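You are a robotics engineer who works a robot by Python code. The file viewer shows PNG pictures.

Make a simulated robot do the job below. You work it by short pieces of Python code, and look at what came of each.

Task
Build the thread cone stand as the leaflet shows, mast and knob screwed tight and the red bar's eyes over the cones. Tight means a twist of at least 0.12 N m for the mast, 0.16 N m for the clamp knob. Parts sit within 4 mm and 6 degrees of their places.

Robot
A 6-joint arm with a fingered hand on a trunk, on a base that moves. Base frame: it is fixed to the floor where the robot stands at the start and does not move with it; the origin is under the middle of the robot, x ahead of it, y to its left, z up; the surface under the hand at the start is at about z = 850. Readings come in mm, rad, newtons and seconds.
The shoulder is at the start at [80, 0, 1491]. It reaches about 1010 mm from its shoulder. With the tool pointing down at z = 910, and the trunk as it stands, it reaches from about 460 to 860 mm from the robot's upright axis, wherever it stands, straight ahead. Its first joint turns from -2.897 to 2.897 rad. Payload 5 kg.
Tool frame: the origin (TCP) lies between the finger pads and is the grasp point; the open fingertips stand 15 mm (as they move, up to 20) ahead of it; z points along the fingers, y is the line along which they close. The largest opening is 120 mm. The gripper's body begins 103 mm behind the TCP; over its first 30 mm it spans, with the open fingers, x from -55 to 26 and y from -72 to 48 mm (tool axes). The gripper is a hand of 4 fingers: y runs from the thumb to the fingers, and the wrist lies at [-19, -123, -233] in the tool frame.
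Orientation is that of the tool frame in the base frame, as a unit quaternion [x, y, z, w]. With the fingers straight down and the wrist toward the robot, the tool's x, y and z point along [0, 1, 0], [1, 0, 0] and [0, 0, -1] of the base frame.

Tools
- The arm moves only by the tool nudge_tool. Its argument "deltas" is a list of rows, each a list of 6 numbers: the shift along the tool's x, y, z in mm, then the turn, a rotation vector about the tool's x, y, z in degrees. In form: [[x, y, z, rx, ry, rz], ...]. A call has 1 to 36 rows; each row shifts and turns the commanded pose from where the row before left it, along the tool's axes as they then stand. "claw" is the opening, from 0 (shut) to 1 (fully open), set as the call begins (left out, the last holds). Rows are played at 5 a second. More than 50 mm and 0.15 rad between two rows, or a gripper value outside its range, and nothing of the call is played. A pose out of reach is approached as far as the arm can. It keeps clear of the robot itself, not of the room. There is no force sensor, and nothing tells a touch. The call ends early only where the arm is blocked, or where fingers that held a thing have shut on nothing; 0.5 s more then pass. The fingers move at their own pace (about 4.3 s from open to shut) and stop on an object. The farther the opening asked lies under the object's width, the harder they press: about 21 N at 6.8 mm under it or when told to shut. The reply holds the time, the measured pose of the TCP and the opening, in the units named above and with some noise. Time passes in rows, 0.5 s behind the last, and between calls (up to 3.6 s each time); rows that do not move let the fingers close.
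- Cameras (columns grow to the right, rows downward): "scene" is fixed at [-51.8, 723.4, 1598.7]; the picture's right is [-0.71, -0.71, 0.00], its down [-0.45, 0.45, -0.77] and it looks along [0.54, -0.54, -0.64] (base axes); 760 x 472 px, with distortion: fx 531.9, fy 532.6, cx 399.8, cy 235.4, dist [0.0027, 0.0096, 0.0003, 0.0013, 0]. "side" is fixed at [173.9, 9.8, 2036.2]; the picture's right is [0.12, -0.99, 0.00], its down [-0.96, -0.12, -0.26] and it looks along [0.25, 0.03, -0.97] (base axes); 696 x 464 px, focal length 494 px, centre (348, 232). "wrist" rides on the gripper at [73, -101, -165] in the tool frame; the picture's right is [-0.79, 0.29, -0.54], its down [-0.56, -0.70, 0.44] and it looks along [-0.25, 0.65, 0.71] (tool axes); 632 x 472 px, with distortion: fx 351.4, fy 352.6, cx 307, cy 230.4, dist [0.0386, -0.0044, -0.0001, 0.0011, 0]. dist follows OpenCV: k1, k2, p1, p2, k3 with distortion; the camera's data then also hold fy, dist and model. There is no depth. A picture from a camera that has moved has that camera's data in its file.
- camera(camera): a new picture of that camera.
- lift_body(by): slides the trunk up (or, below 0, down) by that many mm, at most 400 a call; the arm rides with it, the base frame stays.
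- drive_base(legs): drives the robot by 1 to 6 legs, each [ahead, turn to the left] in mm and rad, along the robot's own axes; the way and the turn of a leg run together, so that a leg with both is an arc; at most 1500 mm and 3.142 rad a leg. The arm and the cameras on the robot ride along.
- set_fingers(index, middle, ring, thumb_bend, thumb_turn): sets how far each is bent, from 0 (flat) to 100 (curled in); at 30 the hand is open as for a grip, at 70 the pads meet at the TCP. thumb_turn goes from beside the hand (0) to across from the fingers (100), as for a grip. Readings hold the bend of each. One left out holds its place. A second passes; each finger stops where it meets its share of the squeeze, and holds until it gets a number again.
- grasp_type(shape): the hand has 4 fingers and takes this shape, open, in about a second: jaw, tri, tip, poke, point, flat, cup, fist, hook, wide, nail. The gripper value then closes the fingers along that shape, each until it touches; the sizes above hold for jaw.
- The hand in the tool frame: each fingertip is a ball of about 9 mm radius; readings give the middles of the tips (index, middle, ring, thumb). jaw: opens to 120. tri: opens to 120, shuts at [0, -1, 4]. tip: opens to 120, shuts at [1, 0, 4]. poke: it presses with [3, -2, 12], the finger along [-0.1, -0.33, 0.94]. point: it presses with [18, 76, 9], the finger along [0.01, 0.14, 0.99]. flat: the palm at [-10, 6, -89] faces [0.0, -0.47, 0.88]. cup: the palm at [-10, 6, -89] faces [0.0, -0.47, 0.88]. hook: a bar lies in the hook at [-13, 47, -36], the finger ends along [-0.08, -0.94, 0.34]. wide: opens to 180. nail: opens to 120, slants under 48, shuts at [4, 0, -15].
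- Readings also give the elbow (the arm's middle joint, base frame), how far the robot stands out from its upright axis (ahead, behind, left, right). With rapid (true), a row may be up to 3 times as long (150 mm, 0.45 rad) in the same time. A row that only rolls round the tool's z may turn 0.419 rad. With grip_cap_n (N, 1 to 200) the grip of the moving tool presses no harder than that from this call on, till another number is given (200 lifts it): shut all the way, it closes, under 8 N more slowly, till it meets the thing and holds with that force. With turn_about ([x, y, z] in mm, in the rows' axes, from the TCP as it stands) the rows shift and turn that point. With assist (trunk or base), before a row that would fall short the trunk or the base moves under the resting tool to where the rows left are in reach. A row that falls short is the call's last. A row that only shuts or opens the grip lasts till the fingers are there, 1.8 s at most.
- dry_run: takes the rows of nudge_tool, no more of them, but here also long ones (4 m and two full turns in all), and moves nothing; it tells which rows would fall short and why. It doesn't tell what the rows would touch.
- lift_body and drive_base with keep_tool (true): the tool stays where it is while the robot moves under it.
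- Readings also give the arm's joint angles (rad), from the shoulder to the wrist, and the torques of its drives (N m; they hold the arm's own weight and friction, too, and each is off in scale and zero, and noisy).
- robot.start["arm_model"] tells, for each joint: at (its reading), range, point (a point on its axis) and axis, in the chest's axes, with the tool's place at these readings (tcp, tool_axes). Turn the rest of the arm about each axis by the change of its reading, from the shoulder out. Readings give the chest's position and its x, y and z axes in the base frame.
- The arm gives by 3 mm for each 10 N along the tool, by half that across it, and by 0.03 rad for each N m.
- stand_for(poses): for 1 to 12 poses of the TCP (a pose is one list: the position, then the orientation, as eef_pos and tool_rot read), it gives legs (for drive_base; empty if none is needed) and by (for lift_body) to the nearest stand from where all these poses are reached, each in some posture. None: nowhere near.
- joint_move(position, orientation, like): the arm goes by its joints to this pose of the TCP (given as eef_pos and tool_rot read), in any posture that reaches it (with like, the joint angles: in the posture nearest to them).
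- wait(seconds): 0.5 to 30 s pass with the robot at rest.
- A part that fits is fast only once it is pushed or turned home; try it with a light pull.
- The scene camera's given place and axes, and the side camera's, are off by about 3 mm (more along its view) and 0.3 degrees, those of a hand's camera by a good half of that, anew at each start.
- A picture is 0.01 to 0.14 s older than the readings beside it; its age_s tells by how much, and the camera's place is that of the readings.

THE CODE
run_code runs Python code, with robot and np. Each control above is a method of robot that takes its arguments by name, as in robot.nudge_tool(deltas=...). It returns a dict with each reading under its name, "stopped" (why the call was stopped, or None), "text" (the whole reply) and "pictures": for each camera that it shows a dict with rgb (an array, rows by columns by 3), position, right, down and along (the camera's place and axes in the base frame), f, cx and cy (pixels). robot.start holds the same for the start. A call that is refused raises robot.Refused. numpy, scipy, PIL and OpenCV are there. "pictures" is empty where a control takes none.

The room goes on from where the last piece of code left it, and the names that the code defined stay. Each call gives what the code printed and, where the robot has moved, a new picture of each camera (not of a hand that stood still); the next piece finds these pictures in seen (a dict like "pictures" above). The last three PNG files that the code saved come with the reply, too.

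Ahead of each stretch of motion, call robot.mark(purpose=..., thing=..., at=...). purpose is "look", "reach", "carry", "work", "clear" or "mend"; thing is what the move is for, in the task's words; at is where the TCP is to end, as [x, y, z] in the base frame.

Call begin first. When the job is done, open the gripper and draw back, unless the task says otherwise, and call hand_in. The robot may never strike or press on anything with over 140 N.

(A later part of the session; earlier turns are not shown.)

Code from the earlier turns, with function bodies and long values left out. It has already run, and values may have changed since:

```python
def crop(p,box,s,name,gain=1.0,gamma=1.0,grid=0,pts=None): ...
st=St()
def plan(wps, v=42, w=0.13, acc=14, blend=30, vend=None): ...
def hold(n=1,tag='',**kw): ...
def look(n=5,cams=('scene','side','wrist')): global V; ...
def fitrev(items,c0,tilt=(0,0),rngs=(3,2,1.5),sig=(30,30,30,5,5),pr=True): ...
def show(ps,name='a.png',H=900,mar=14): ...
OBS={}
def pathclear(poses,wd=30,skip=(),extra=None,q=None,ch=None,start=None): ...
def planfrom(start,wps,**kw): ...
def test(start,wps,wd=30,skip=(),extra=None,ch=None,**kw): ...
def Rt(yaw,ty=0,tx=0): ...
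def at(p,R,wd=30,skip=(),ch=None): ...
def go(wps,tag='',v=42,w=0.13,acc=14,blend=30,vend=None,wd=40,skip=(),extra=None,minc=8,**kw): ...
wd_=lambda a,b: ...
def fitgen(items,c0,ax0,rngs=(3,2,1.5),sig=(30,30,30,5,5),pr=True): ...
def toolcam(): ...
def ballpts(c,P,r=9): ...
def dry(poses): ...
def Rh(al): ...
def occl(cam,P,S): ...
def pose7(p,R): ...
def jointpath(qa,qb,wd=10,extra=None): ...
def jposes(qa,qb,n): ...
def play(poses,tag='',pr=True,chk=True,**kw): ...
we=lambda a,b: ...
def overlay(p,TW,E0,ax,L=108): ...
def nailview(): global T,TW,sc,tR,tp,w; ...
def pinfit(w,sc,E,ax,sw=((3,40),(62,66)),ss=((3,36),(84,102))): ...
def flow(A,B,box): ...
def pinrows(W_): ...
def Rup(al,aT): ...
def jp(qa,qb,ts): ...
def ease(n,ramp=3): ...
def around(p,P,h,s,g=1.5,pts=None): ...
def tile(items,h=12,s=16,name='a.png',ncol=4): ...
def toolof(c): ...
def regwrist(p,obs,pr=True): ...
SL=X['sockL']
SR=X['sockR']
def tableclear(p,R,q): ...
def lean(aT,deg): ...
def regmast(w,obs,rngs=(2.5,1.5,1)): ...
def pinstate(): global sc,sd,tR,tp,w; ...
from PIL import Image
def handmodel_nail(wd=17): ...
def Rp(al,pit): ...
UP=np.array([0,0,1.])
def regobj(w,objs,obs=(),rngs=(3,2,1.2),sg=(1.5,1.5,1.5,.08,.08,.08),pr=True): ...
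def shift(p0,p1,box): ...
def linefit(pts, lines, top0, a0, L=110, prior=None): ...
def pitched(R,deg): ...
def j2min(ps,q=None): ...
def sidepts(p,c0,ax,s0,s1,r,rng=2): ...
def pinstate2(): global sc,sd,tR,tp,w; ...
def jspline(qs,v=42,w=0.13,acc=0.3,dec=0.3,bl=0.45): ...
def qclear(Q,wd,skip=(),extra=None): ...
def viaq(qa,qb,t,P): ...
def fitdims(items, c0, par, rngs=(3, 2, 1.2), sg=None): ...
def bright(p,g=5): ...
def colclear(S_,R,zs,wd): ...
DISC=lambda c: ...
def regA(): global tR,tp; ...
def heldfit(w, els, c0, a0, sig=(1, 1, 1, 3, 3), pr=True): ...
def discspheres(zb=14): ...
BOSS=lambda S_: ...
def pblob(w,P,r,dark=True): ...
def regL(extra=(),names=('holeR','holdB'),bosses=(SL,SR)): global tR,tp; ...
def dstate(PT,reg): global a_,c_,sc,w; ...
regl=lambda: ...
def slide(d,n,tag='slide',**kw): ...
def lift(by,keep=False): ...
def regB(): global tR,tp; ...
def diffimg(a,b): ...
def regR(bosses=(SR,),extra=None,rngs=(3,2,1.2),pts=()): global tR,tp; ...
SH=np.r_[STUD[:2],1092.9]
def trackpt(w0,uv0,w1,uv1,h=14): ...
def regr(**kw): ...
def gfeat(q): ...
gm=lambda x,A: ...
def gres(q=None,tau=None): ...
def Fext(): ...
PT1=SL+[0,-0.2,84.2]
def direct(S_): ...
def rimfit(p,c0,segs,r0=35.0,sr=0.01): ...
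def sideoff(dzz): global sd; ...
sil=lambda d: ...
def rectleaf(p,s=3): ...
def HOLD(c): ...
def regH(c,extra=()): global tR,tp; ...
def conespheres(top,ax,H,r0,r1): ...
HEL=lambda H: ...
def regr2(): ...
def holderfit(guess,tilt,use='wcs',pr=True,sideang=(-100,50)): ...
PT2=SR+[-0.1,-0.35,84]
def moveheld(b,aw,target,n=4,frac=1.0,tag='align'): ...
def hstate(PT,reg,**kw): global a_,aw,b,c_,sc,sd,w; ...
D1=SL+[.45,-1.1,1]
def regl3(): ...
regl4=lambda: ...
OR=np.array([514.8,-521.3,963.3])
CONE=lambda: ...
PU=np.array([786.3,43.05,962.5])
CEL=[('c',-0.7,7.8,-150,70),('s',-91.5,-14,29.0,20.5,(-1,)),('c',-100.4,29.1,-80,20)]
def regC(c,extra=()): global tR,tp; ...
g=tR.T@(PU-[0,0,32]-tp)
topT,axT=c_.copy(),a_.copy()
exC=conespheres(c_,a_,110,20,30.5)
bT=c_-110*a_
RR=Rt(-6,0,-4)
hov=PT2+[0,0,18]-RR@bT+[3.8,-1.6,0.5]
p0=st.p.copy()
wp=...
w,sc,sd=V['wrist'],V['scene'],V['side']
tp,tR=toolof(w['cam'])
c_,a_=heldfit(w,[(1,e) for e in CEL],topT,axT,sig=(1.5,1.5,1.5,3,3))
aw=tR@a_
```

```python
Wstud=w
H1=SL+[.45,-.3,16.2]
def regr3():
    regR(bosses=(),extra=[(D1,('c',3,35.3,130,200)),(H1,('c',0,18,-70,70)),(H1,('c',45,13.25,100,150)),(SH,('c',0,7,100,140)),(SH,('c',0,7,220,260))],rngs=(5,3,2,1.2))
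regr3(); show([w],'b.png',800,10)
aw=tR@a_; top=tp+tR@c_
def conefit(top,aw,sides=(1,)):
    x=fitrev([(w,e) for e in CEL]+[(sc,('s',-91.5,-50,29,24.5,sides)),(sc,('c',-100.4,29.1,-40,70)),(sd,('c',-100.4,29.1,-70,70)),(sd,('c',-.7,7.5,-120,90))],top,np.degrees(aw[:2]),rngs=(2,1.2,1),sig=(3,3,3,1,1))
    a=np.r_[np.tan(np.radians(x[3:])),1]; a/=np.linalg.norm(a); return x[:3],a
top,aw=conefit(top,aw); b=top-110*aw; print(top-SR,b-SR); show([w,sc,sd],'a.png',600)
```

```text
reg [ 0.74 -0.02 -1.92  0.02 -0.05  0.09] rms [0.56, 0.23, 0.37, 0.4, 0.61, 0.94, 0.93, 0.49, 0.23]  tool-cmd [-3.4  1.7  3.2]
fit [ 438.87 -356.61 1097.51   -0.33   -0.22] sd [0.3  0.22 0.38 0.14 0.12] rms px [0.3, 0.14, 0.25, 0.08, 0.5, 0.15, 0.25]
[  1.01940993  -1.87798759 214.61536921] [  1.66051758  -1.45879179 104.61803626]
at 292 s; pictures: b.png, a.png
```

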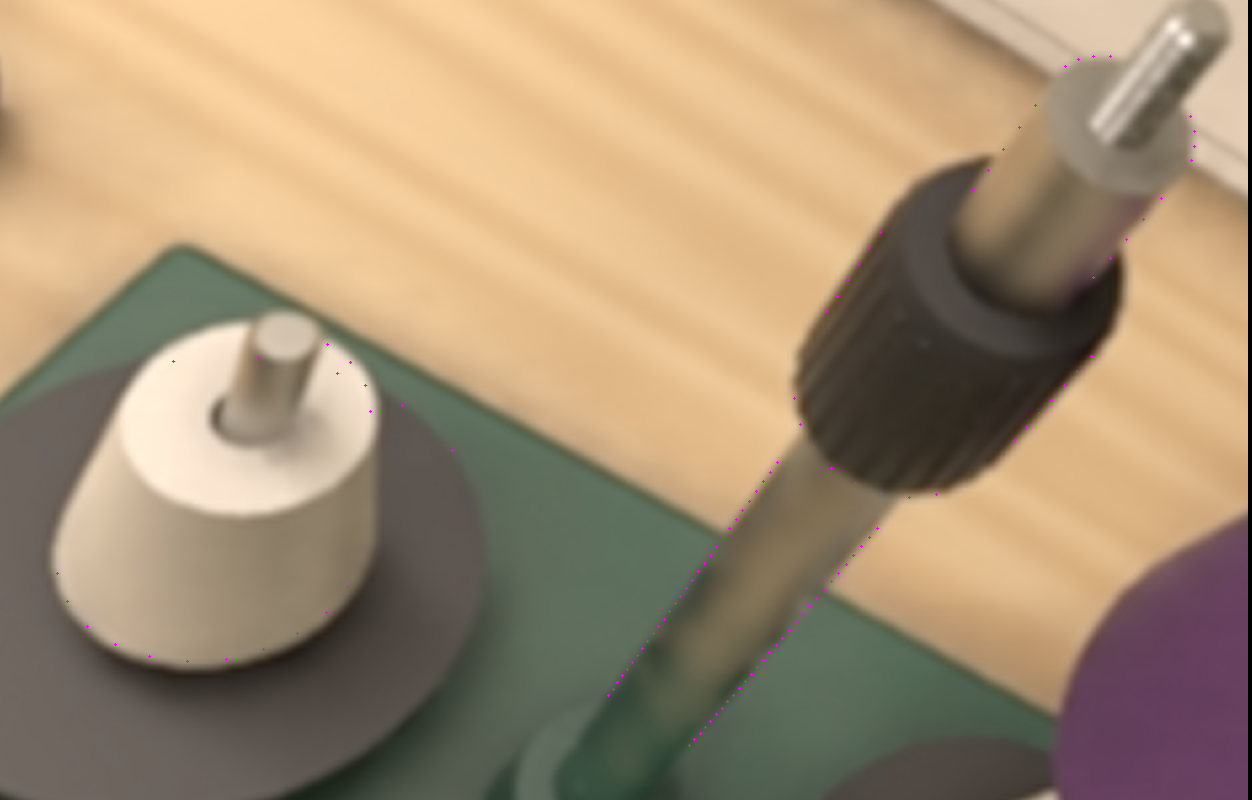

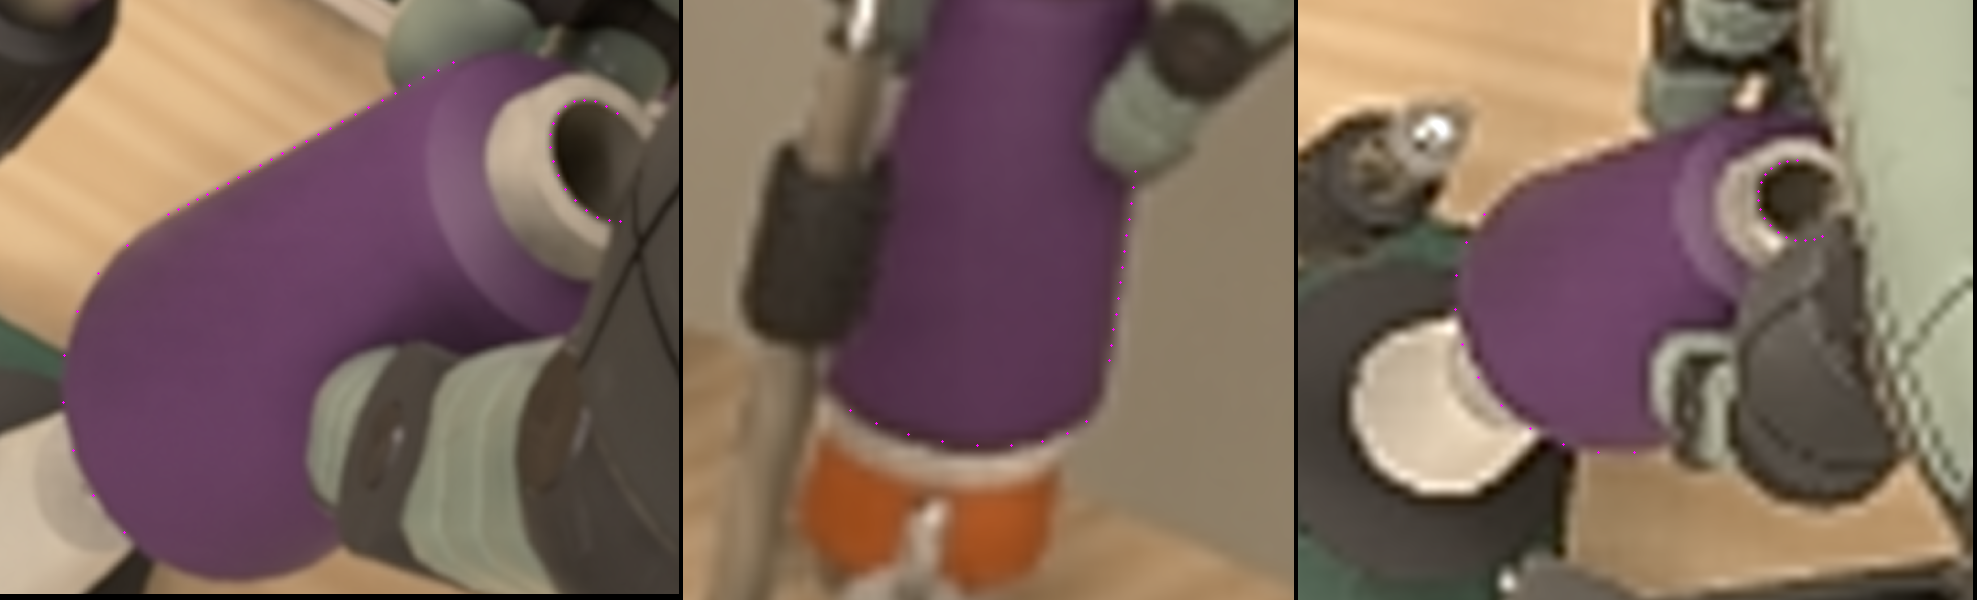

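```python
p0=st.p.copy(); d=np.array([-1.4,1.3,-84])
play([(p0+d*[min(1,t*3),min(1,t*3),t],st.R) for t in ease(7,2)],'lower',pr=False); F=Fext(); print(F)
if F[2]<1.5:
    slide([0,0,-9],2); F=Fext(); print(F)
def cstate(S_,reg,**kw):
    global w,sc,sd,c_,a_,aw,top,b
    look(20); w,sc,sd=V['wrist'],V['scene'],V['side']; reg()
    c_,a_=heldfit(w,[(1,e) for e in CEL],c_,a_,sig=(1,1,1,2,2),pr=False); aw=tR@a_; top=tp+tR@c_; b=top-110*aw
    print('held',c_.round(1),'tilt',np.degrees(aw[:2]).round(1),'top',(top-S_).round(1),'bottom',(b-S_).round(1))
    Image.fromarray(np.hstack([around(sc,S_+[0,0,45],40,8),around(w,S_+[0,0,30],80,4)])).save('a.png')
def regr4(): regR(bosses=(),extra=[(D1,('c',0,35.3,-60,60)),(H1,('c',0,18,-70,70))],rngs=(5,3,2,1.2))
cstate(SR,regr4)
```

```text
[-0.6  0.3  0.5]
[ 0.3 -0.  -1.4]
tool by cam [ 437.6 -353.6  976.6] err [-3.8  1.4  2.3] [ 0.18 -0.39  0.13]
reg [-0.7  -0.41  0.33  0.   -0.03  0.03] rms [0.61, 0.31, 0.24, 0.4, 0.5, 0.71]  tool-cmd [-3.   1.9 -0.1]
held [ -0.8  -0.3 -29.7] tilt [-0.7  0. ] top [ -2.1   1.  120.9] bottom [-0.8  0.9 10.9]
at 294 s; pictures: scene, wrist, side, a.png
```

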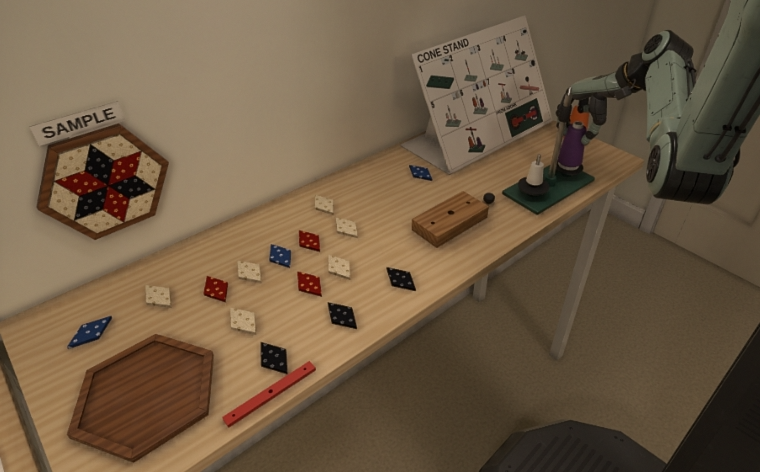

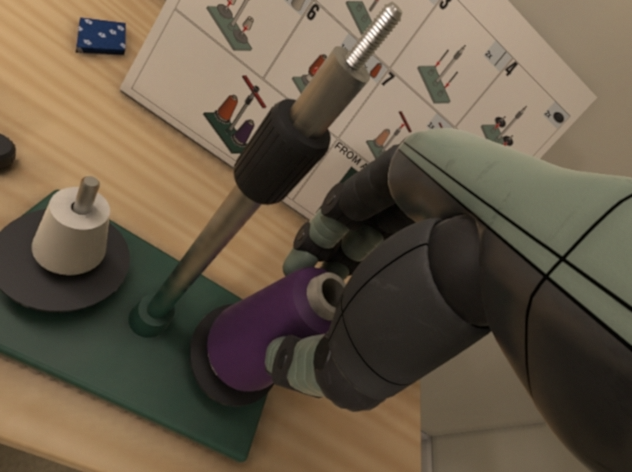

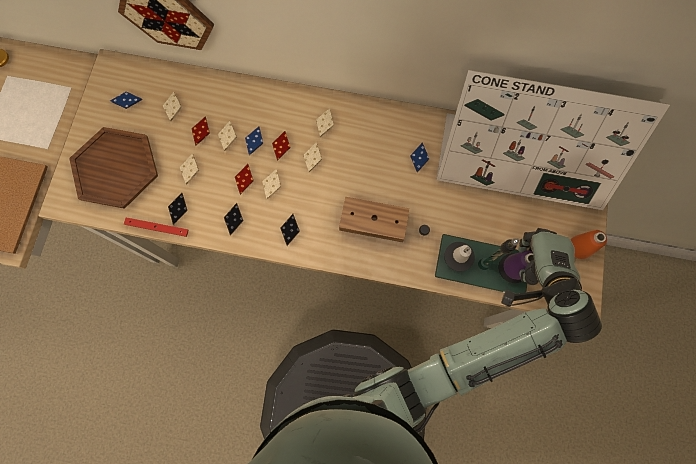

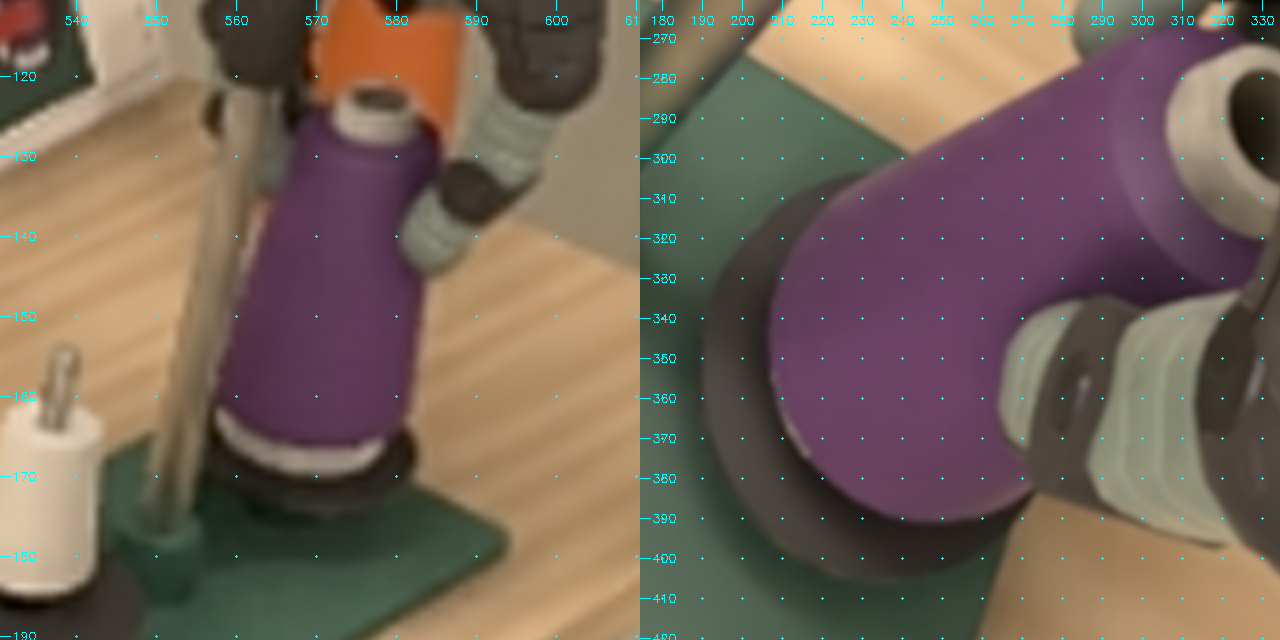

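```python
Wstud2=w
slide([0.7,-0.7,-5],2); F=Fext(); print(F)
for k in range(3):
    if F[2]>2.0: break
    slide([0,0,-2.5],1); F=Fext(); print(F)
cstate(SR,regr4)
```

```text
[0.3 0.5 2.7]
tool by cam [ 437.4 -353.3  973.5] err [-4.8  2.4  4.2] [ 0.11 -0.28  0.17]
reg [-0.82 -0.15  1.06  0.01 -0.02  0.04] rms [0.53, 0.36, 0.27, 0.39, 0.53, 0.63]  tool-cmd [-3.7  2.6  1.2]
held [ -0.8  -0.3 -29.9] tilt [-0.7  0.2] top [ -2.    1.  117.3] bottom [-0.7  0.6  7.4]
at 295 s; pictures: scene, wrist, side, a.png
```

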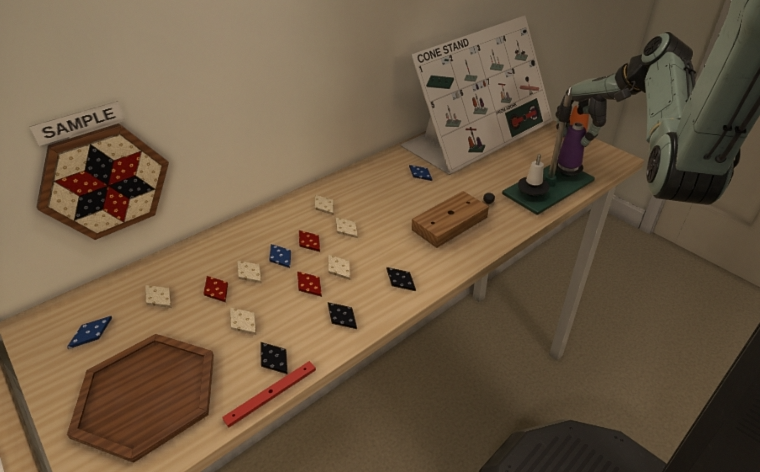

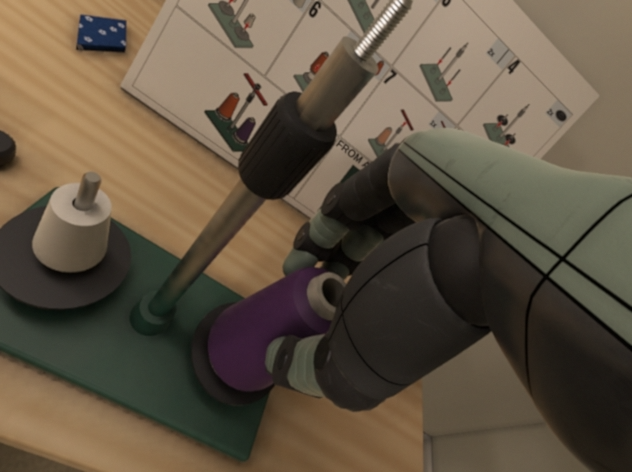

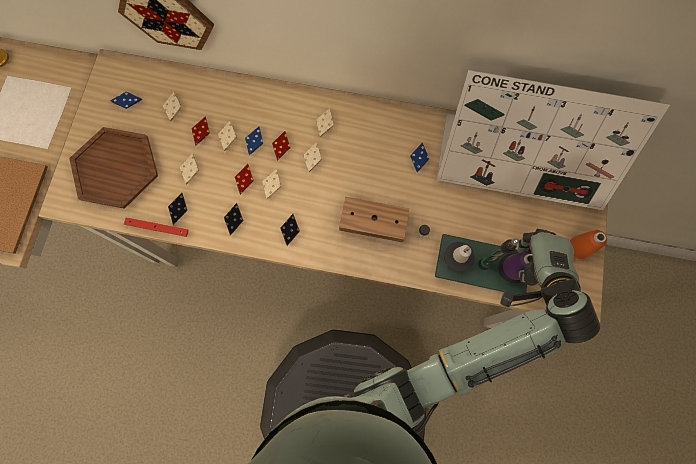

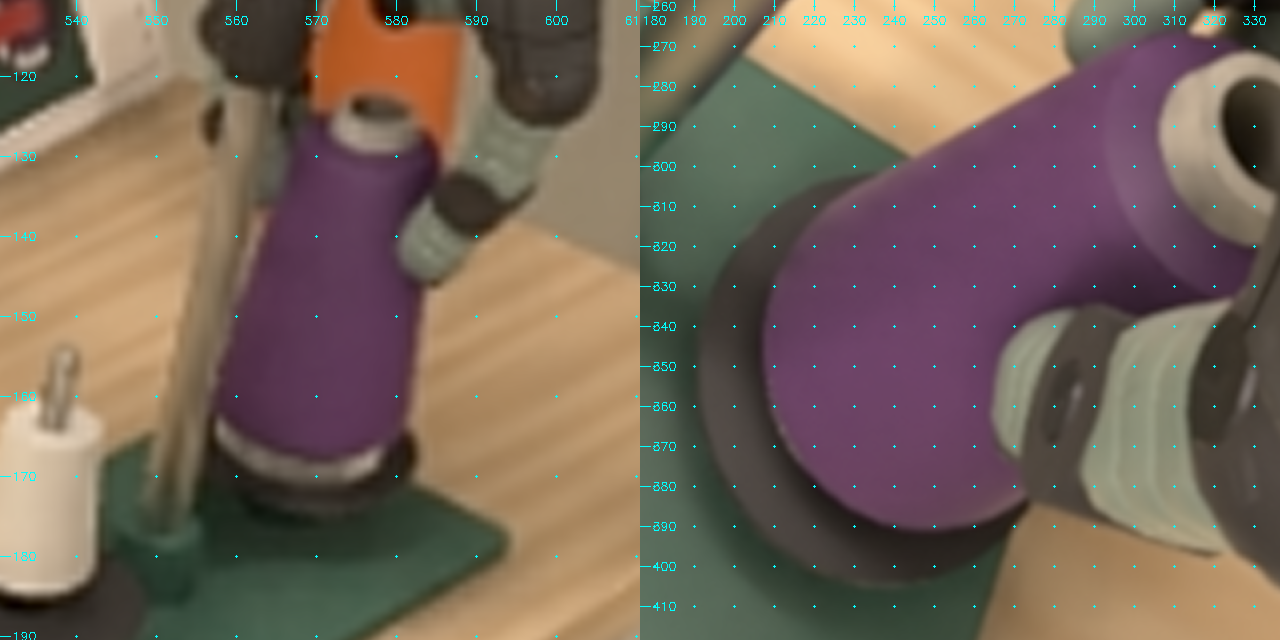

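```python
slide([0.7,-0.5,-1.7],1); print(Fext())
cstate(SR,regr4)
x=fitrev([(sc,('s',-91.5,-50,29,24.5,(1,))),(sc,('c',-100.4,29.1,-40,70)),(sc,('c',-.7,7.5,-180,170)),(sd,('c',-100.4,29.1,-70,70))]+[(w,e) for e in CEL],top,np.degrees(aw[:2]),rngs=(2,1.2,1),sig=(3,3,3,1,1)); print(x[:3]-SR)
# orange cone
x=fitrev([(sd,('s',-91.5,-14,29,20.6,(1,-1))),(sd,('c',-.7,7.3,-180,170))],OR-[0,0,.8],(0,0),rngs=(2,1.2,1),sig=(3,3,.3,.1,.1)); show([sd],'b.png',600)
for ty in (4,6,8):
    print(ty,'orange',[(y,at(np.r_[OR[:2],935],Rt(y,ty),63,('orange',))) for y in range(-50,11,10)])
    print('   left ',[(y,colclear(SL,Rt(y,ty),(970,1000,1030,1060,1080),58)) for y in range(-30,11,10)])
```

```text
[-1.6  2.   7.9]
tool by cam [ 437.9 -353.2  972.3] err [-4.9  3.   4.8] [ 0.14 -0.28  0.07]
reg [ 0.22 -0.16  0.66  0.01  0.    0.03] rms [0.58, 0.32, 0.31, 0.35, 0.54, 0.8]  tool-cmd [-3.9  2.4  2.6]
held [ -0.9  -0.  -30.2] tilt [-0.2 -0.2] top [ -1.3   0.2 117.4] bottom [-0.9  0.6  7.4]
fit [ 436.95 -354.81  999.83   -0.1    -0.28] sd [0.26 0.2  0.32 0.13 0.12] rms px [0.08, 0.3, 0.35, 0.3, 0.09, 0.19, 0.41]
[ -0.8957621   -0.07281129 116.92907509]
fit [ 514.74 -522.24  962.52   -0.02    0.  ] sd [0.2  0.26 0.3  0.1  0.1 ] rms px [0.11, 0.08]
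4 orange [(-50, 'mast 63'), (-40, 'mast 75'), (-30, 'mast 74'), (-20, 'leaf 82'), (-10, 'leaf 82'), (0, 'leaf 83'), (10, 'leaf 82')]
   left  [(-30, '   4/-0.16'), (-20, '   8/-0.15'), (-10, '  11/-0.13'), (0, '  12/-0.09'), (10, '  12/-0.05')]
6 orange [(-50, 'mast 57'), (-40, 'mast 72'), (-30, 'mast 70'), (-20, 'mast 77'), (-10, 'leaf 82'), (0, 'leaf 83'), (10, 'leaf 83')]
   left  [(-30, '   5/-0.16'), (-20, '  10/-0.15'), (-10, '  14/-0.14'), (0, '  15/-0.11'), (10, '  14/-0.07')]
8 orange [(-50, 'mast 51'), (-40, 'mast 66'), (-30, 'mast 65'), (-20, 'mast 71'), (-10, 'leaf 82'), (0, 'leaf 83'), (10, 'leaf 83')]
   left  [(-30, '   7/-0.16'), (-20, '  12/-0.16'), (-10, '  16/-0.15'), (0, '  17/-0.12'), (10, '  17/-0.09')]
at 295 s; pictures: scene, wrist, side, a.png, b.png
```

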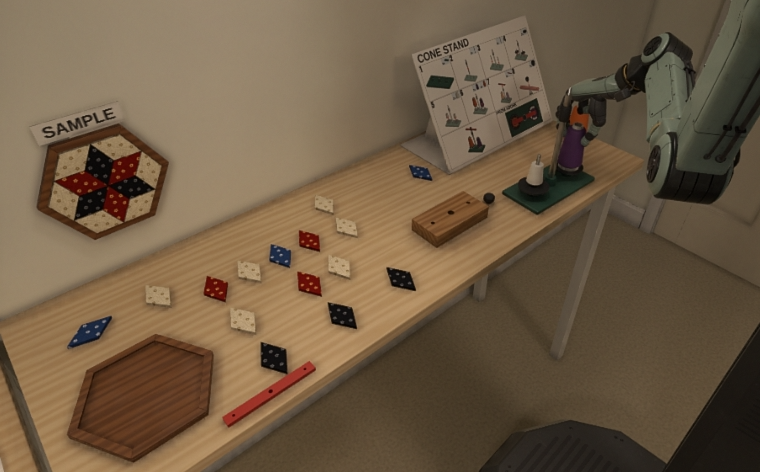

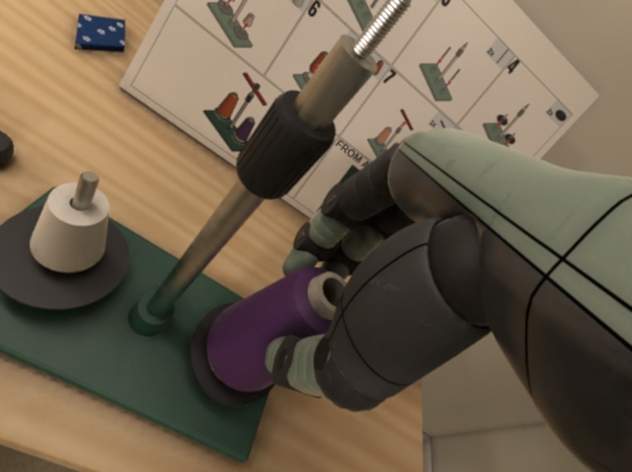

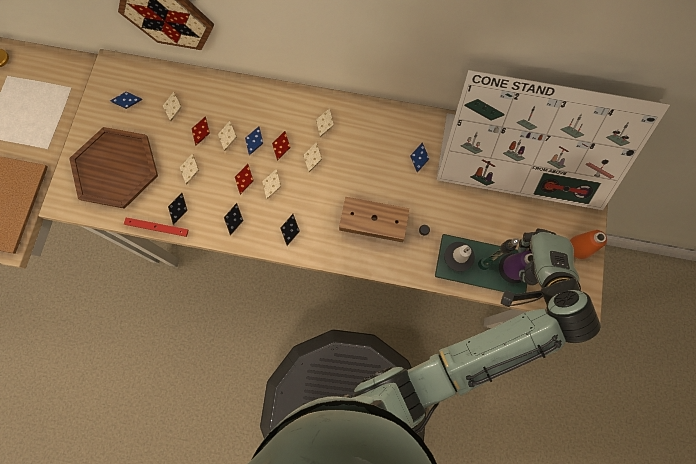

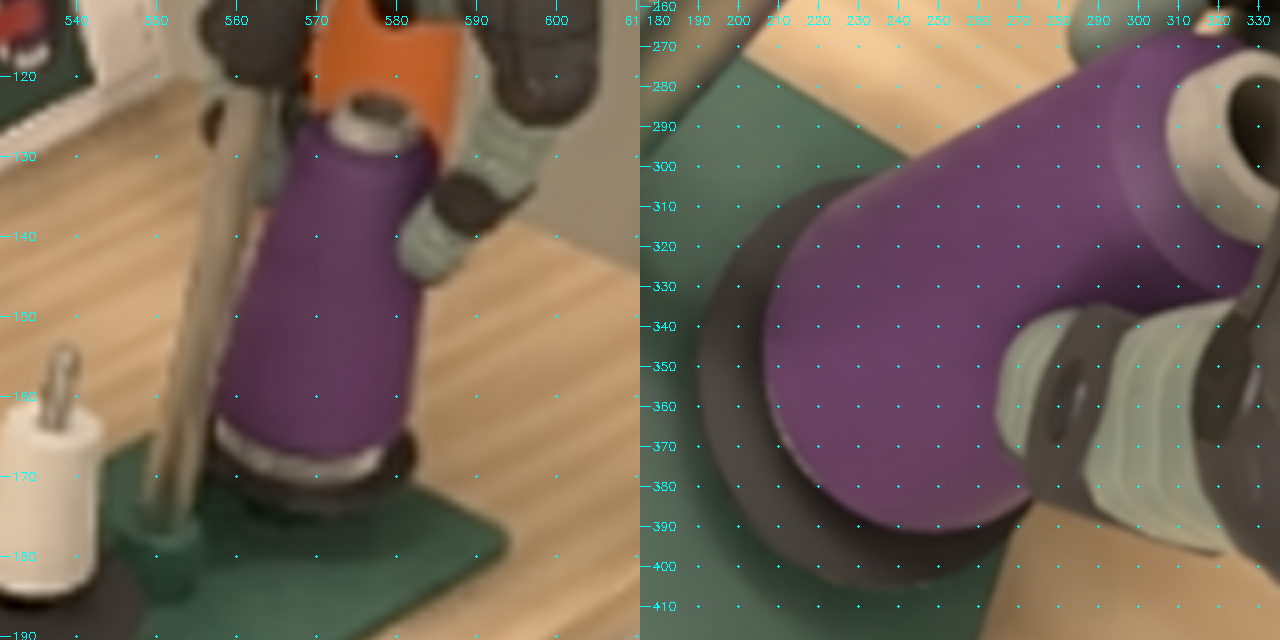

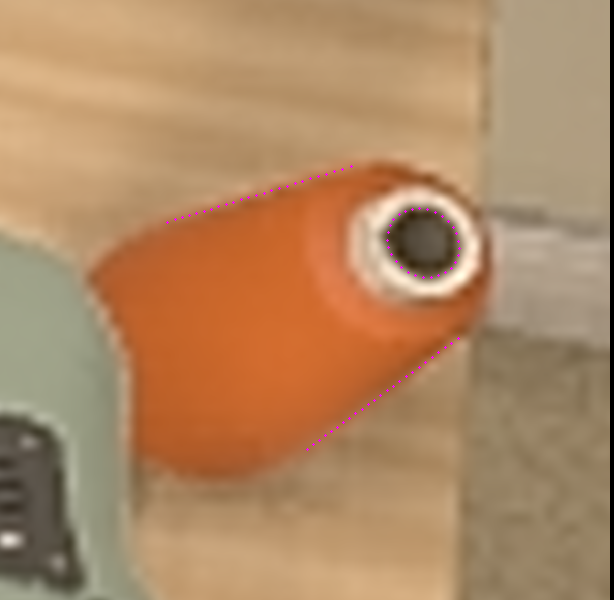

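```python
OR=np.array([514.8,-521.9,962.5]); PUS=np.array([437.2,-354.8,999.8])
OBS['purple']=[(SR[0],SR[1],888,945,29),(SR[0],SR[1],945,992,24),(SR[0],SR[1],992,1000,12)]
RO=Rt(-18,6); gO=OR-[0,0,32]-RO@np.array([0.3,-1,4.5])+[3.5,-1.5,0]; p0=st.p.copy()
wp=[((p0[0]-1,p0[1],1034),None,16),(np.r_[gO[:2]+[-3,6],1028],RO,25),(gO+[0,0,52],RO)]
print(pathclear(plan(wp,vend=9),63))
robot.mark(purpose='clear',thing='purple cone',at=[float(st.p[0]),float(st.p[1]),1034.0])
hold(1,'open',claw=0.535)
robot.mark(purpose='reach',thing='orange cone',at=[float(v) for v in gO])
go(wp,'over orange',wd=63,skip=('purple',),vend=9)
look(20); w,sc,sd=V['wrist'],V['scene'],V['side']; print(Fext())
regC(OR,[(OR,('c',-.7,7.8,80,200))]); show([w],'a.png',800,40)
```

```text
{'ikerr': 0.0, 'mast': 28.9, 'orange': 10.8, 'pin2': 21.1, 'disc2': 59.4, 'hold2': 17.5, 'purple': 1.1, 'jm': 0.52}
open t 297.0 stop: None | cmd [ 442.8 -356.2  967.6] yaw -6.0 err [-2.8  3.3  1.5] rot [-0.04 -0.14  0.08] w 63.9 ch 1556.5
    tips [[12.4, 40.8, 4.8], [-10.7, 41.2, 5.1], [-33.2, -7.3, -65.8], [-1.1, -42.8, 3.9]] bend [49.0, 48.0, 95.0, 48.0, 100.0] tau [0.29, 11.56, -0.07, 10.62, 1.64, 0.55, 0.1]
clearance {'ikerr': 0.0, 'mast': 28.9, 'orange': 10.8, 'pin2': 21.1, 'disc2': 59.4, 'hold2': 17.5, 'jm': 0.52} 10 rows
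over orange t 299.4 stop: None | cmd [ 519.3 -523.5  987. ] yaw -18.0 err [-1.5  0.3  2.1] rot [ 0.42 -0.02  0.15] w 64.0 ch 1556.5
    tips [[12.4, 40.8, 4.8], [-10.7, 41.2, 5.1], [-33.1, -7.2, -65.3], [-1.1, -42.8, 3.9]] bend [49.0, 48.0, 95.0, 48.0, 100.0] tau [0.49, 18.41, 0.03, 11.08, 1.16, 0.83, 0.08]
tool by cam [ 516.8 -523.2  989.1] err [-2.5  0.3  2.1] [0.41 0.11 0.13]
[-0.1  0.3  0.2]
reg [-1.11  1.05  0.81 -0.01 -0.01 -0.  ] rms [0.15, 0.15, 0.14, 0.2]  tool-cmd [-2.9 -0.1 -1.5]
top in tool [ 3.4 -2.  22.8] grip pt [ 6.5 -1.8 54.7]
at 299 s; pictures: scene, wrist, side, a.png
```

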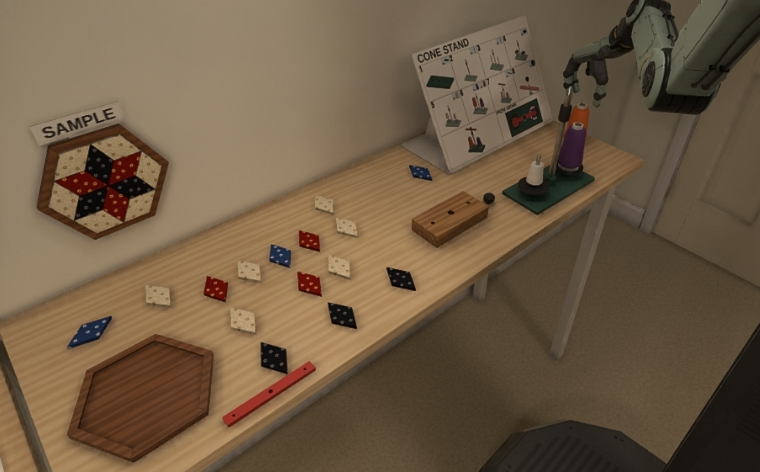

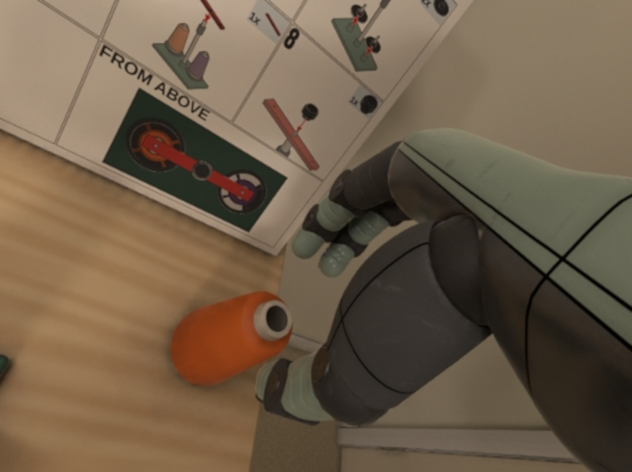

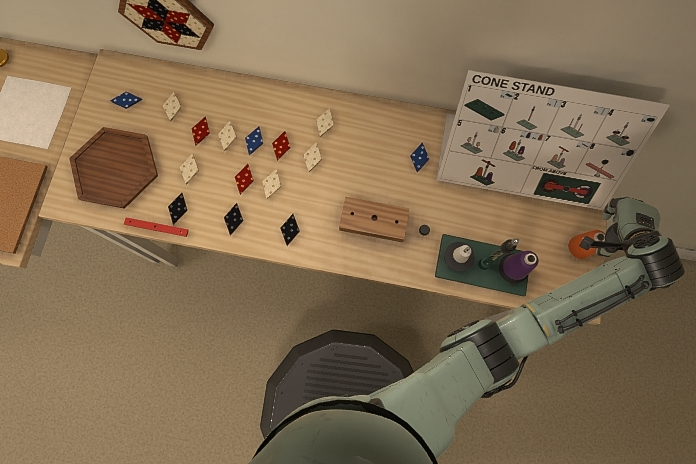

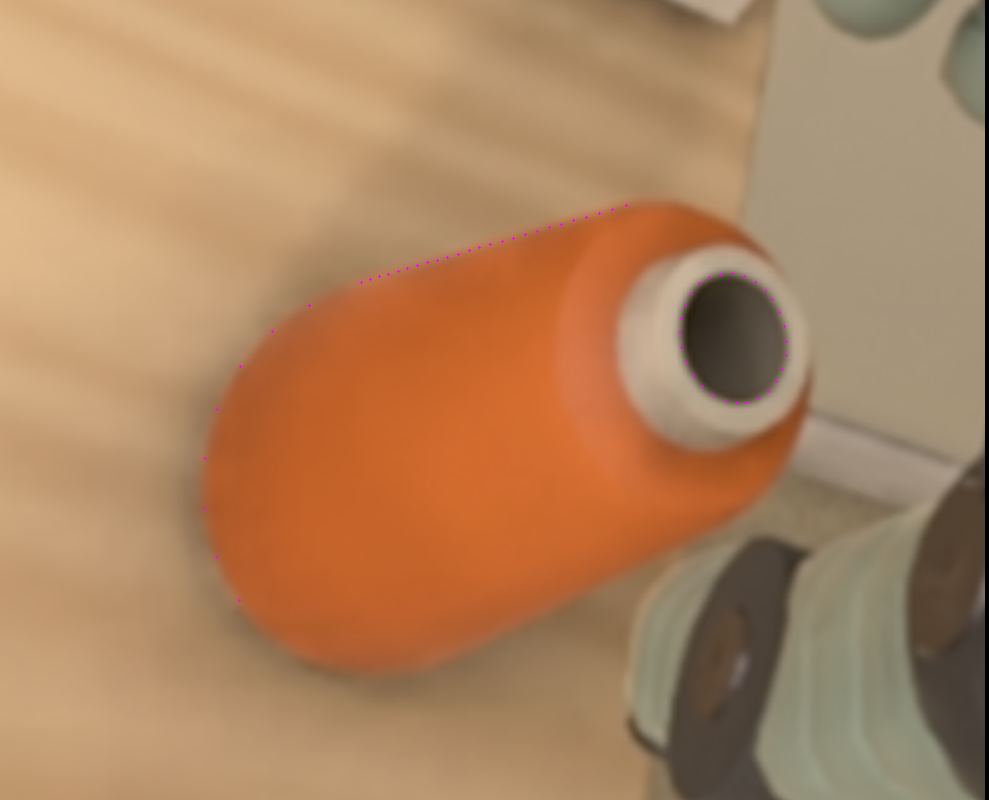

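```python
Wleaf2=w
crop(w,(90,0,400,240),5.5,'b.png',1.4,0.85)
x=fitrev([(sc,('s',-91.5,-50,29,24.5,(1,))),(sc,('c',-100.4,29.1,-40,70)),(sc,('c',-.7,7.5,-180,170)),(sd,('c',-.7,7.3,-180,170)),(sd,('c',-100.4,29.1,-70,70))],PUS,(0,0),rngs=(2,1.2,1),sig=(3,3,3,1,1)); print('purple',x[:3]-SR)
d=OR-[0,0,32]-tR@np.array([0.3,-1.5,4.0])-tp; print(d); p0=st.p.copy()
play([(p0+d*[min(1,t*1.8),min(1,t*1.8),t],st.R) for t in ease(5,2)],'down',pr=False); print(Fext())
look(20); w,sc,sd=V['wrist'],V['scene'],V['side']
regC(OR)
g=tR.T@(OR-[0,0,32]-tp); topT=tR.T@(OR-tp); axT=tR.T@UP
if abs(g[0]-0.3)<2.5 and abs(g[1]+1.5)<3:
    d=tR@(g-[0.3,-1.5,4.0]); print(d)
    play([(st.p+d*0.7,st.R)]*4,'shut',claw=0,grip_cap_n=12); print(Fext()); topT=topT-tR.T@d*0.7
    look(20); w,sc,sd=V['wrist'],V['scene'],V['side']
    c_,a_=heldfit(w,[(1,e) for e in CEL],topT,axT,sig=(1.5,1.5,1.5,2,2)); print(c_,np.degrees((tR@a_)[:2]))
    w['ov']=[w['hv']]; show([w],'a.png',700,30)
    exC=conespheres(c_,a_,110,20,30.5); bT=c_-110*a_
    RL=Rt(-8,6); hov=PT1+[0,0,18]-RL@bT+[3.5,-2,0]; print(hov)
    p0=st.p.copy(); OBS.pop('orange',None)
    for wp in ([((p0[0],p0[1],1010),None,35),((525,-400,1100),Rt(-14,6),50),((528,-280,1105),Rt(-10,6),40),((490,-222,1100),RL,25),(hov+[2,0,18],RL,12),(hov,RL)],
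           [((p0[0],p0[1],1010),None,35),((528,-400,1100),Rt(-14,6),60),((520,-235,1105),Rt(-10,6),50),(hov+[6,1,24],RL,14),(hov,RL)]):
        ps=plan(wp,acc=10,vend=9); print(len(ps),pathclear(ps,42,(),exC))
```

```text
fit [ 437.44 -355.52  999.39    0.2    -0.35] sd [0.23 0.29 0.33 0.22 0.27] rms px [0.07, 0.38, 0.24, 0.07, 0.19]
purple [ -0.41564967  -0.78337808 116.48954179]
[ -0.14230698   1.33583625 -51.05378508]
[-0.2  0.1 -0.2]
tool by cam [ 515.2 -518.8  937.6] err [-4.   3.4  1.7] [0.44 0.04 0.15]
reg [ 0.39 -0.21  1.02 -0.    0.01 -0.01] rms [0.22, 0.12, 0.15]  tool-cmd [-3.1  2.1 -0.6]
top in tool [ -4.8  -0.7 -26.8] grip pt [-1.6 -0.6  5.1]
[ 0.22598624 -2.20587755 -0.86958883]
shut t 302.1 stop: None | cmd [ 519.3 -523.8  935.3] yaw -18.0 err [-0.8  1.5  2. ] rot [ 0.23 -0.16  0.16] w 33.7 ch 1556.5
    tips [[12.0, 24.4, 5.5], [-10.5, 26.3, 6.3], [-33.1, -7.2, -65.3], [-0.1, -32.7, 3.4]] bend [59.0, 59.0, 95.0, 57.0, 100.0] tau [0.29, 18.3, -0.23, 10.28, 0.86, 0.47, 0.1]
[ 0.7 -0.5  0.1]
tool by cam [ 516.1 -522.   938.2] err [-3.2  1.7  2.8] [0.41 0.   0.15]
fit [-2.7   4.38 29.41 -5.24  1.19] sd [0.45 0.69 0.95 0.23 0.2 ] rms px [0.17, 0.22, 0.16]
[ -2.69844828  -4.3764746  -29.40513535] [-0.8235498   0.62902575]
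[ 456.43839873 -226.8639295  1065.54011835]
15 {'ikerr': 0.0, 'mast': 24.7, 'pin1': 19.0, 'hold1': 40.5, 'purple': 42.5, 'jm': 0.35}
15 {'ikerr': 0.0, 'mast': 24.7, 'pin1': 19.0, 'hold1': 40.5, 'purple': 41.9, 'jm': 0.35}
at 302 s; pictures: scene, wrist, side, b.png, a.png
```

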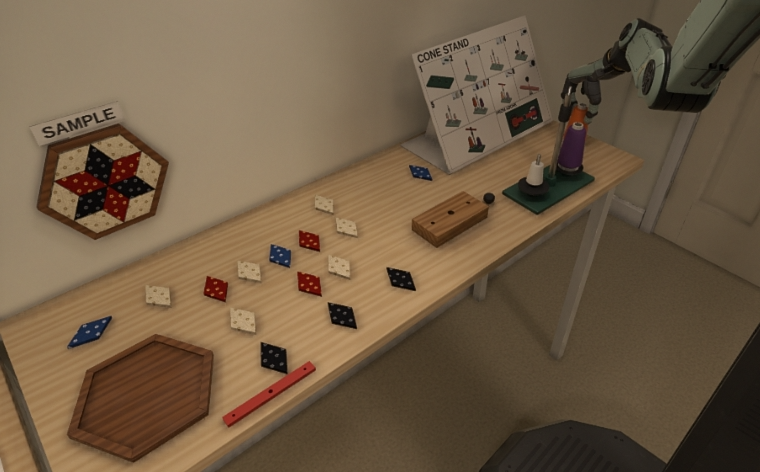

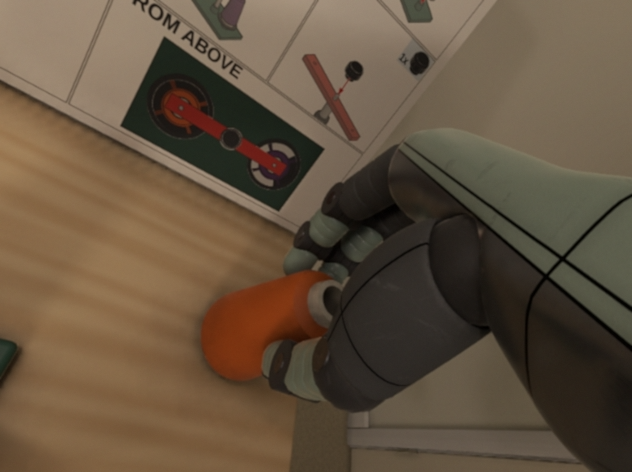

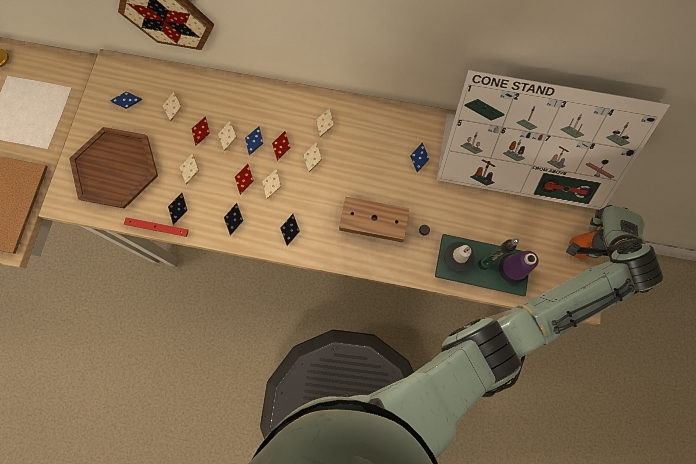

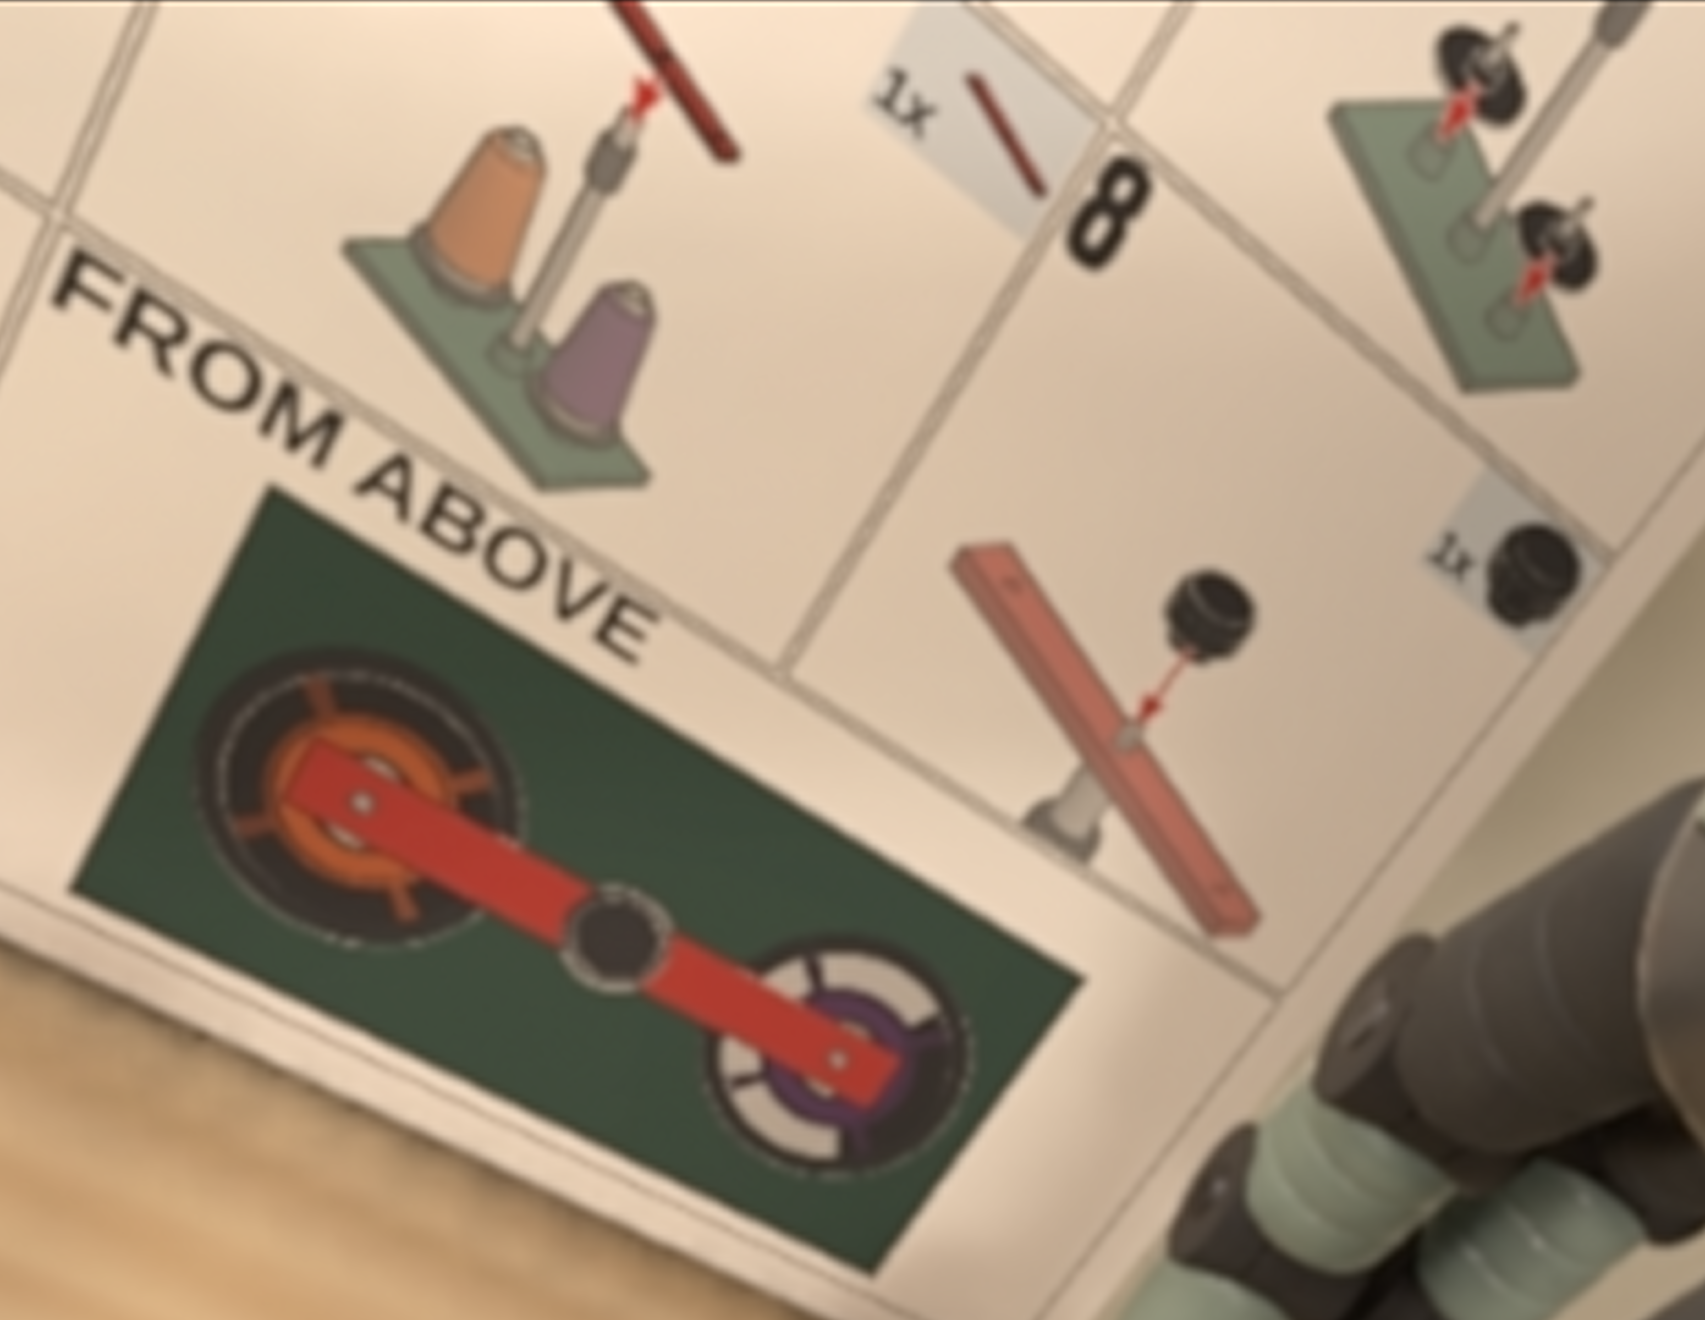

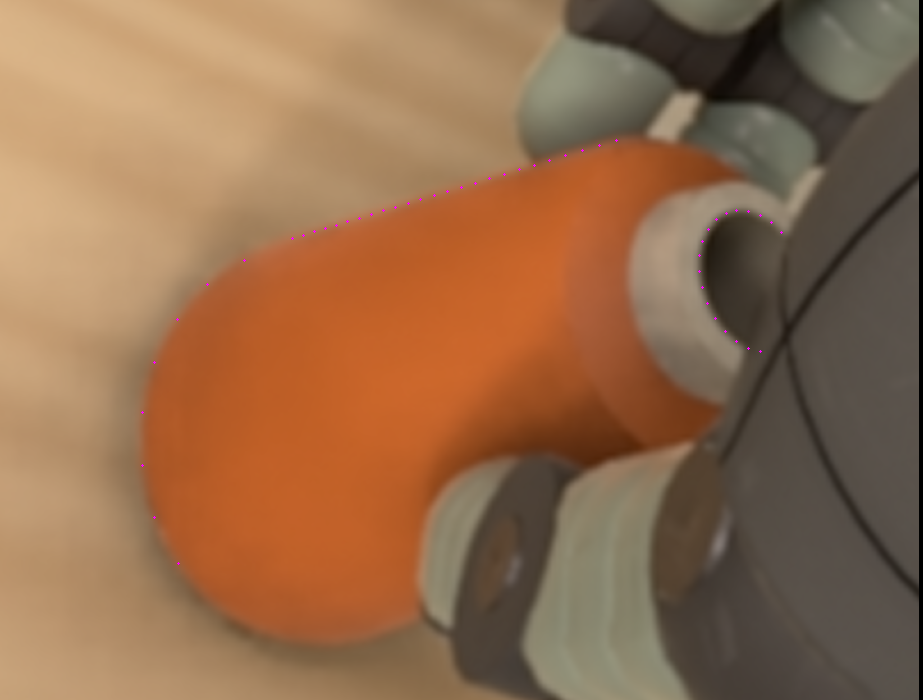

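```python
robot.mark(purpose='carry',thing='orange cone',at=[float(SL[0]),float(SL[1]),971.0])
go(wp,'orange to pin1',wd=42,extra=exC,acc=10,vend=9)
print(Fext())
def regl5(): regL([(D1,('c',0,35.3,-80,80)),(H1,('c',0,18,-80,80))],names=('holeR',),bosses=())
cstate(SL,regl5)
x=fitrev([(w,e) for e in CEL]+[(sc,('s',-91.5,-50,29,24.5,(1,-1))),(sc,('c',-100.4,29.1,-70,70))],top,np.degrees(aw[:2]),rngs=(2,1.2,1),sig=(3,3,3,1,1)); print(x[:3]-SL)
show([w,sc],'b.png',600)
```

```text
clearance {'ikerr': 0.0, 'mast': 24.7, 'pin1': 19.0, 'hold1': 40.5, 'purple': 41.9, 'jm': 0.35} 15 rows
orange to pin1 t 305.6 stop: None | cmd [ 456.4 -226.9 1065.5] yaw -8.0 err [-2.8  1.2  1.5] rot [ 0.08  0.14 -0.05] w 33.3 ch 1556.5
    tips [[11.0, 23.5, 4.5], [-11.9, 24.1, 4.5], [-32.8, -5.2, -78.1], [0.2, -30.0, 2.9]] bend [61.0, 60.0, 100.0, 56.0, 100.0] tau [0.38, 8.85, -0.17, 10.69, 0.69, 0.94, 0.14]
[ 0.3  0.1 -0.7]
tool by cam [ 452.  -225.6 1067.8] err [-4.4  1.3  2.3] [0.23 0.15 0.02]
reg [-0.62 -0.31  0.13  0.04 -0.03 -0.06] rms [0.56, 0.39] [[-0.8, 0.2]] tool-cmd [-3.9  1.5  0.1]
held [ -2.8  -4.  -30.2] tilt [-0.1  1.1] top [ -2.    0.8 213.1] bottom [ -1.7  -1.3 103.1]
fit [ 449.7  -225.53 1094.61    0.15    0.75] sd [0.35 0.36 0.5  0.14 0.16] rms px [0.19, 0.19, 0.28, 0.31, 0.46]
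[ -1.01433187  -0.10596555 211.71023698]
at 306 s; pictures: scene, wrist, side, a.png, b.png
```

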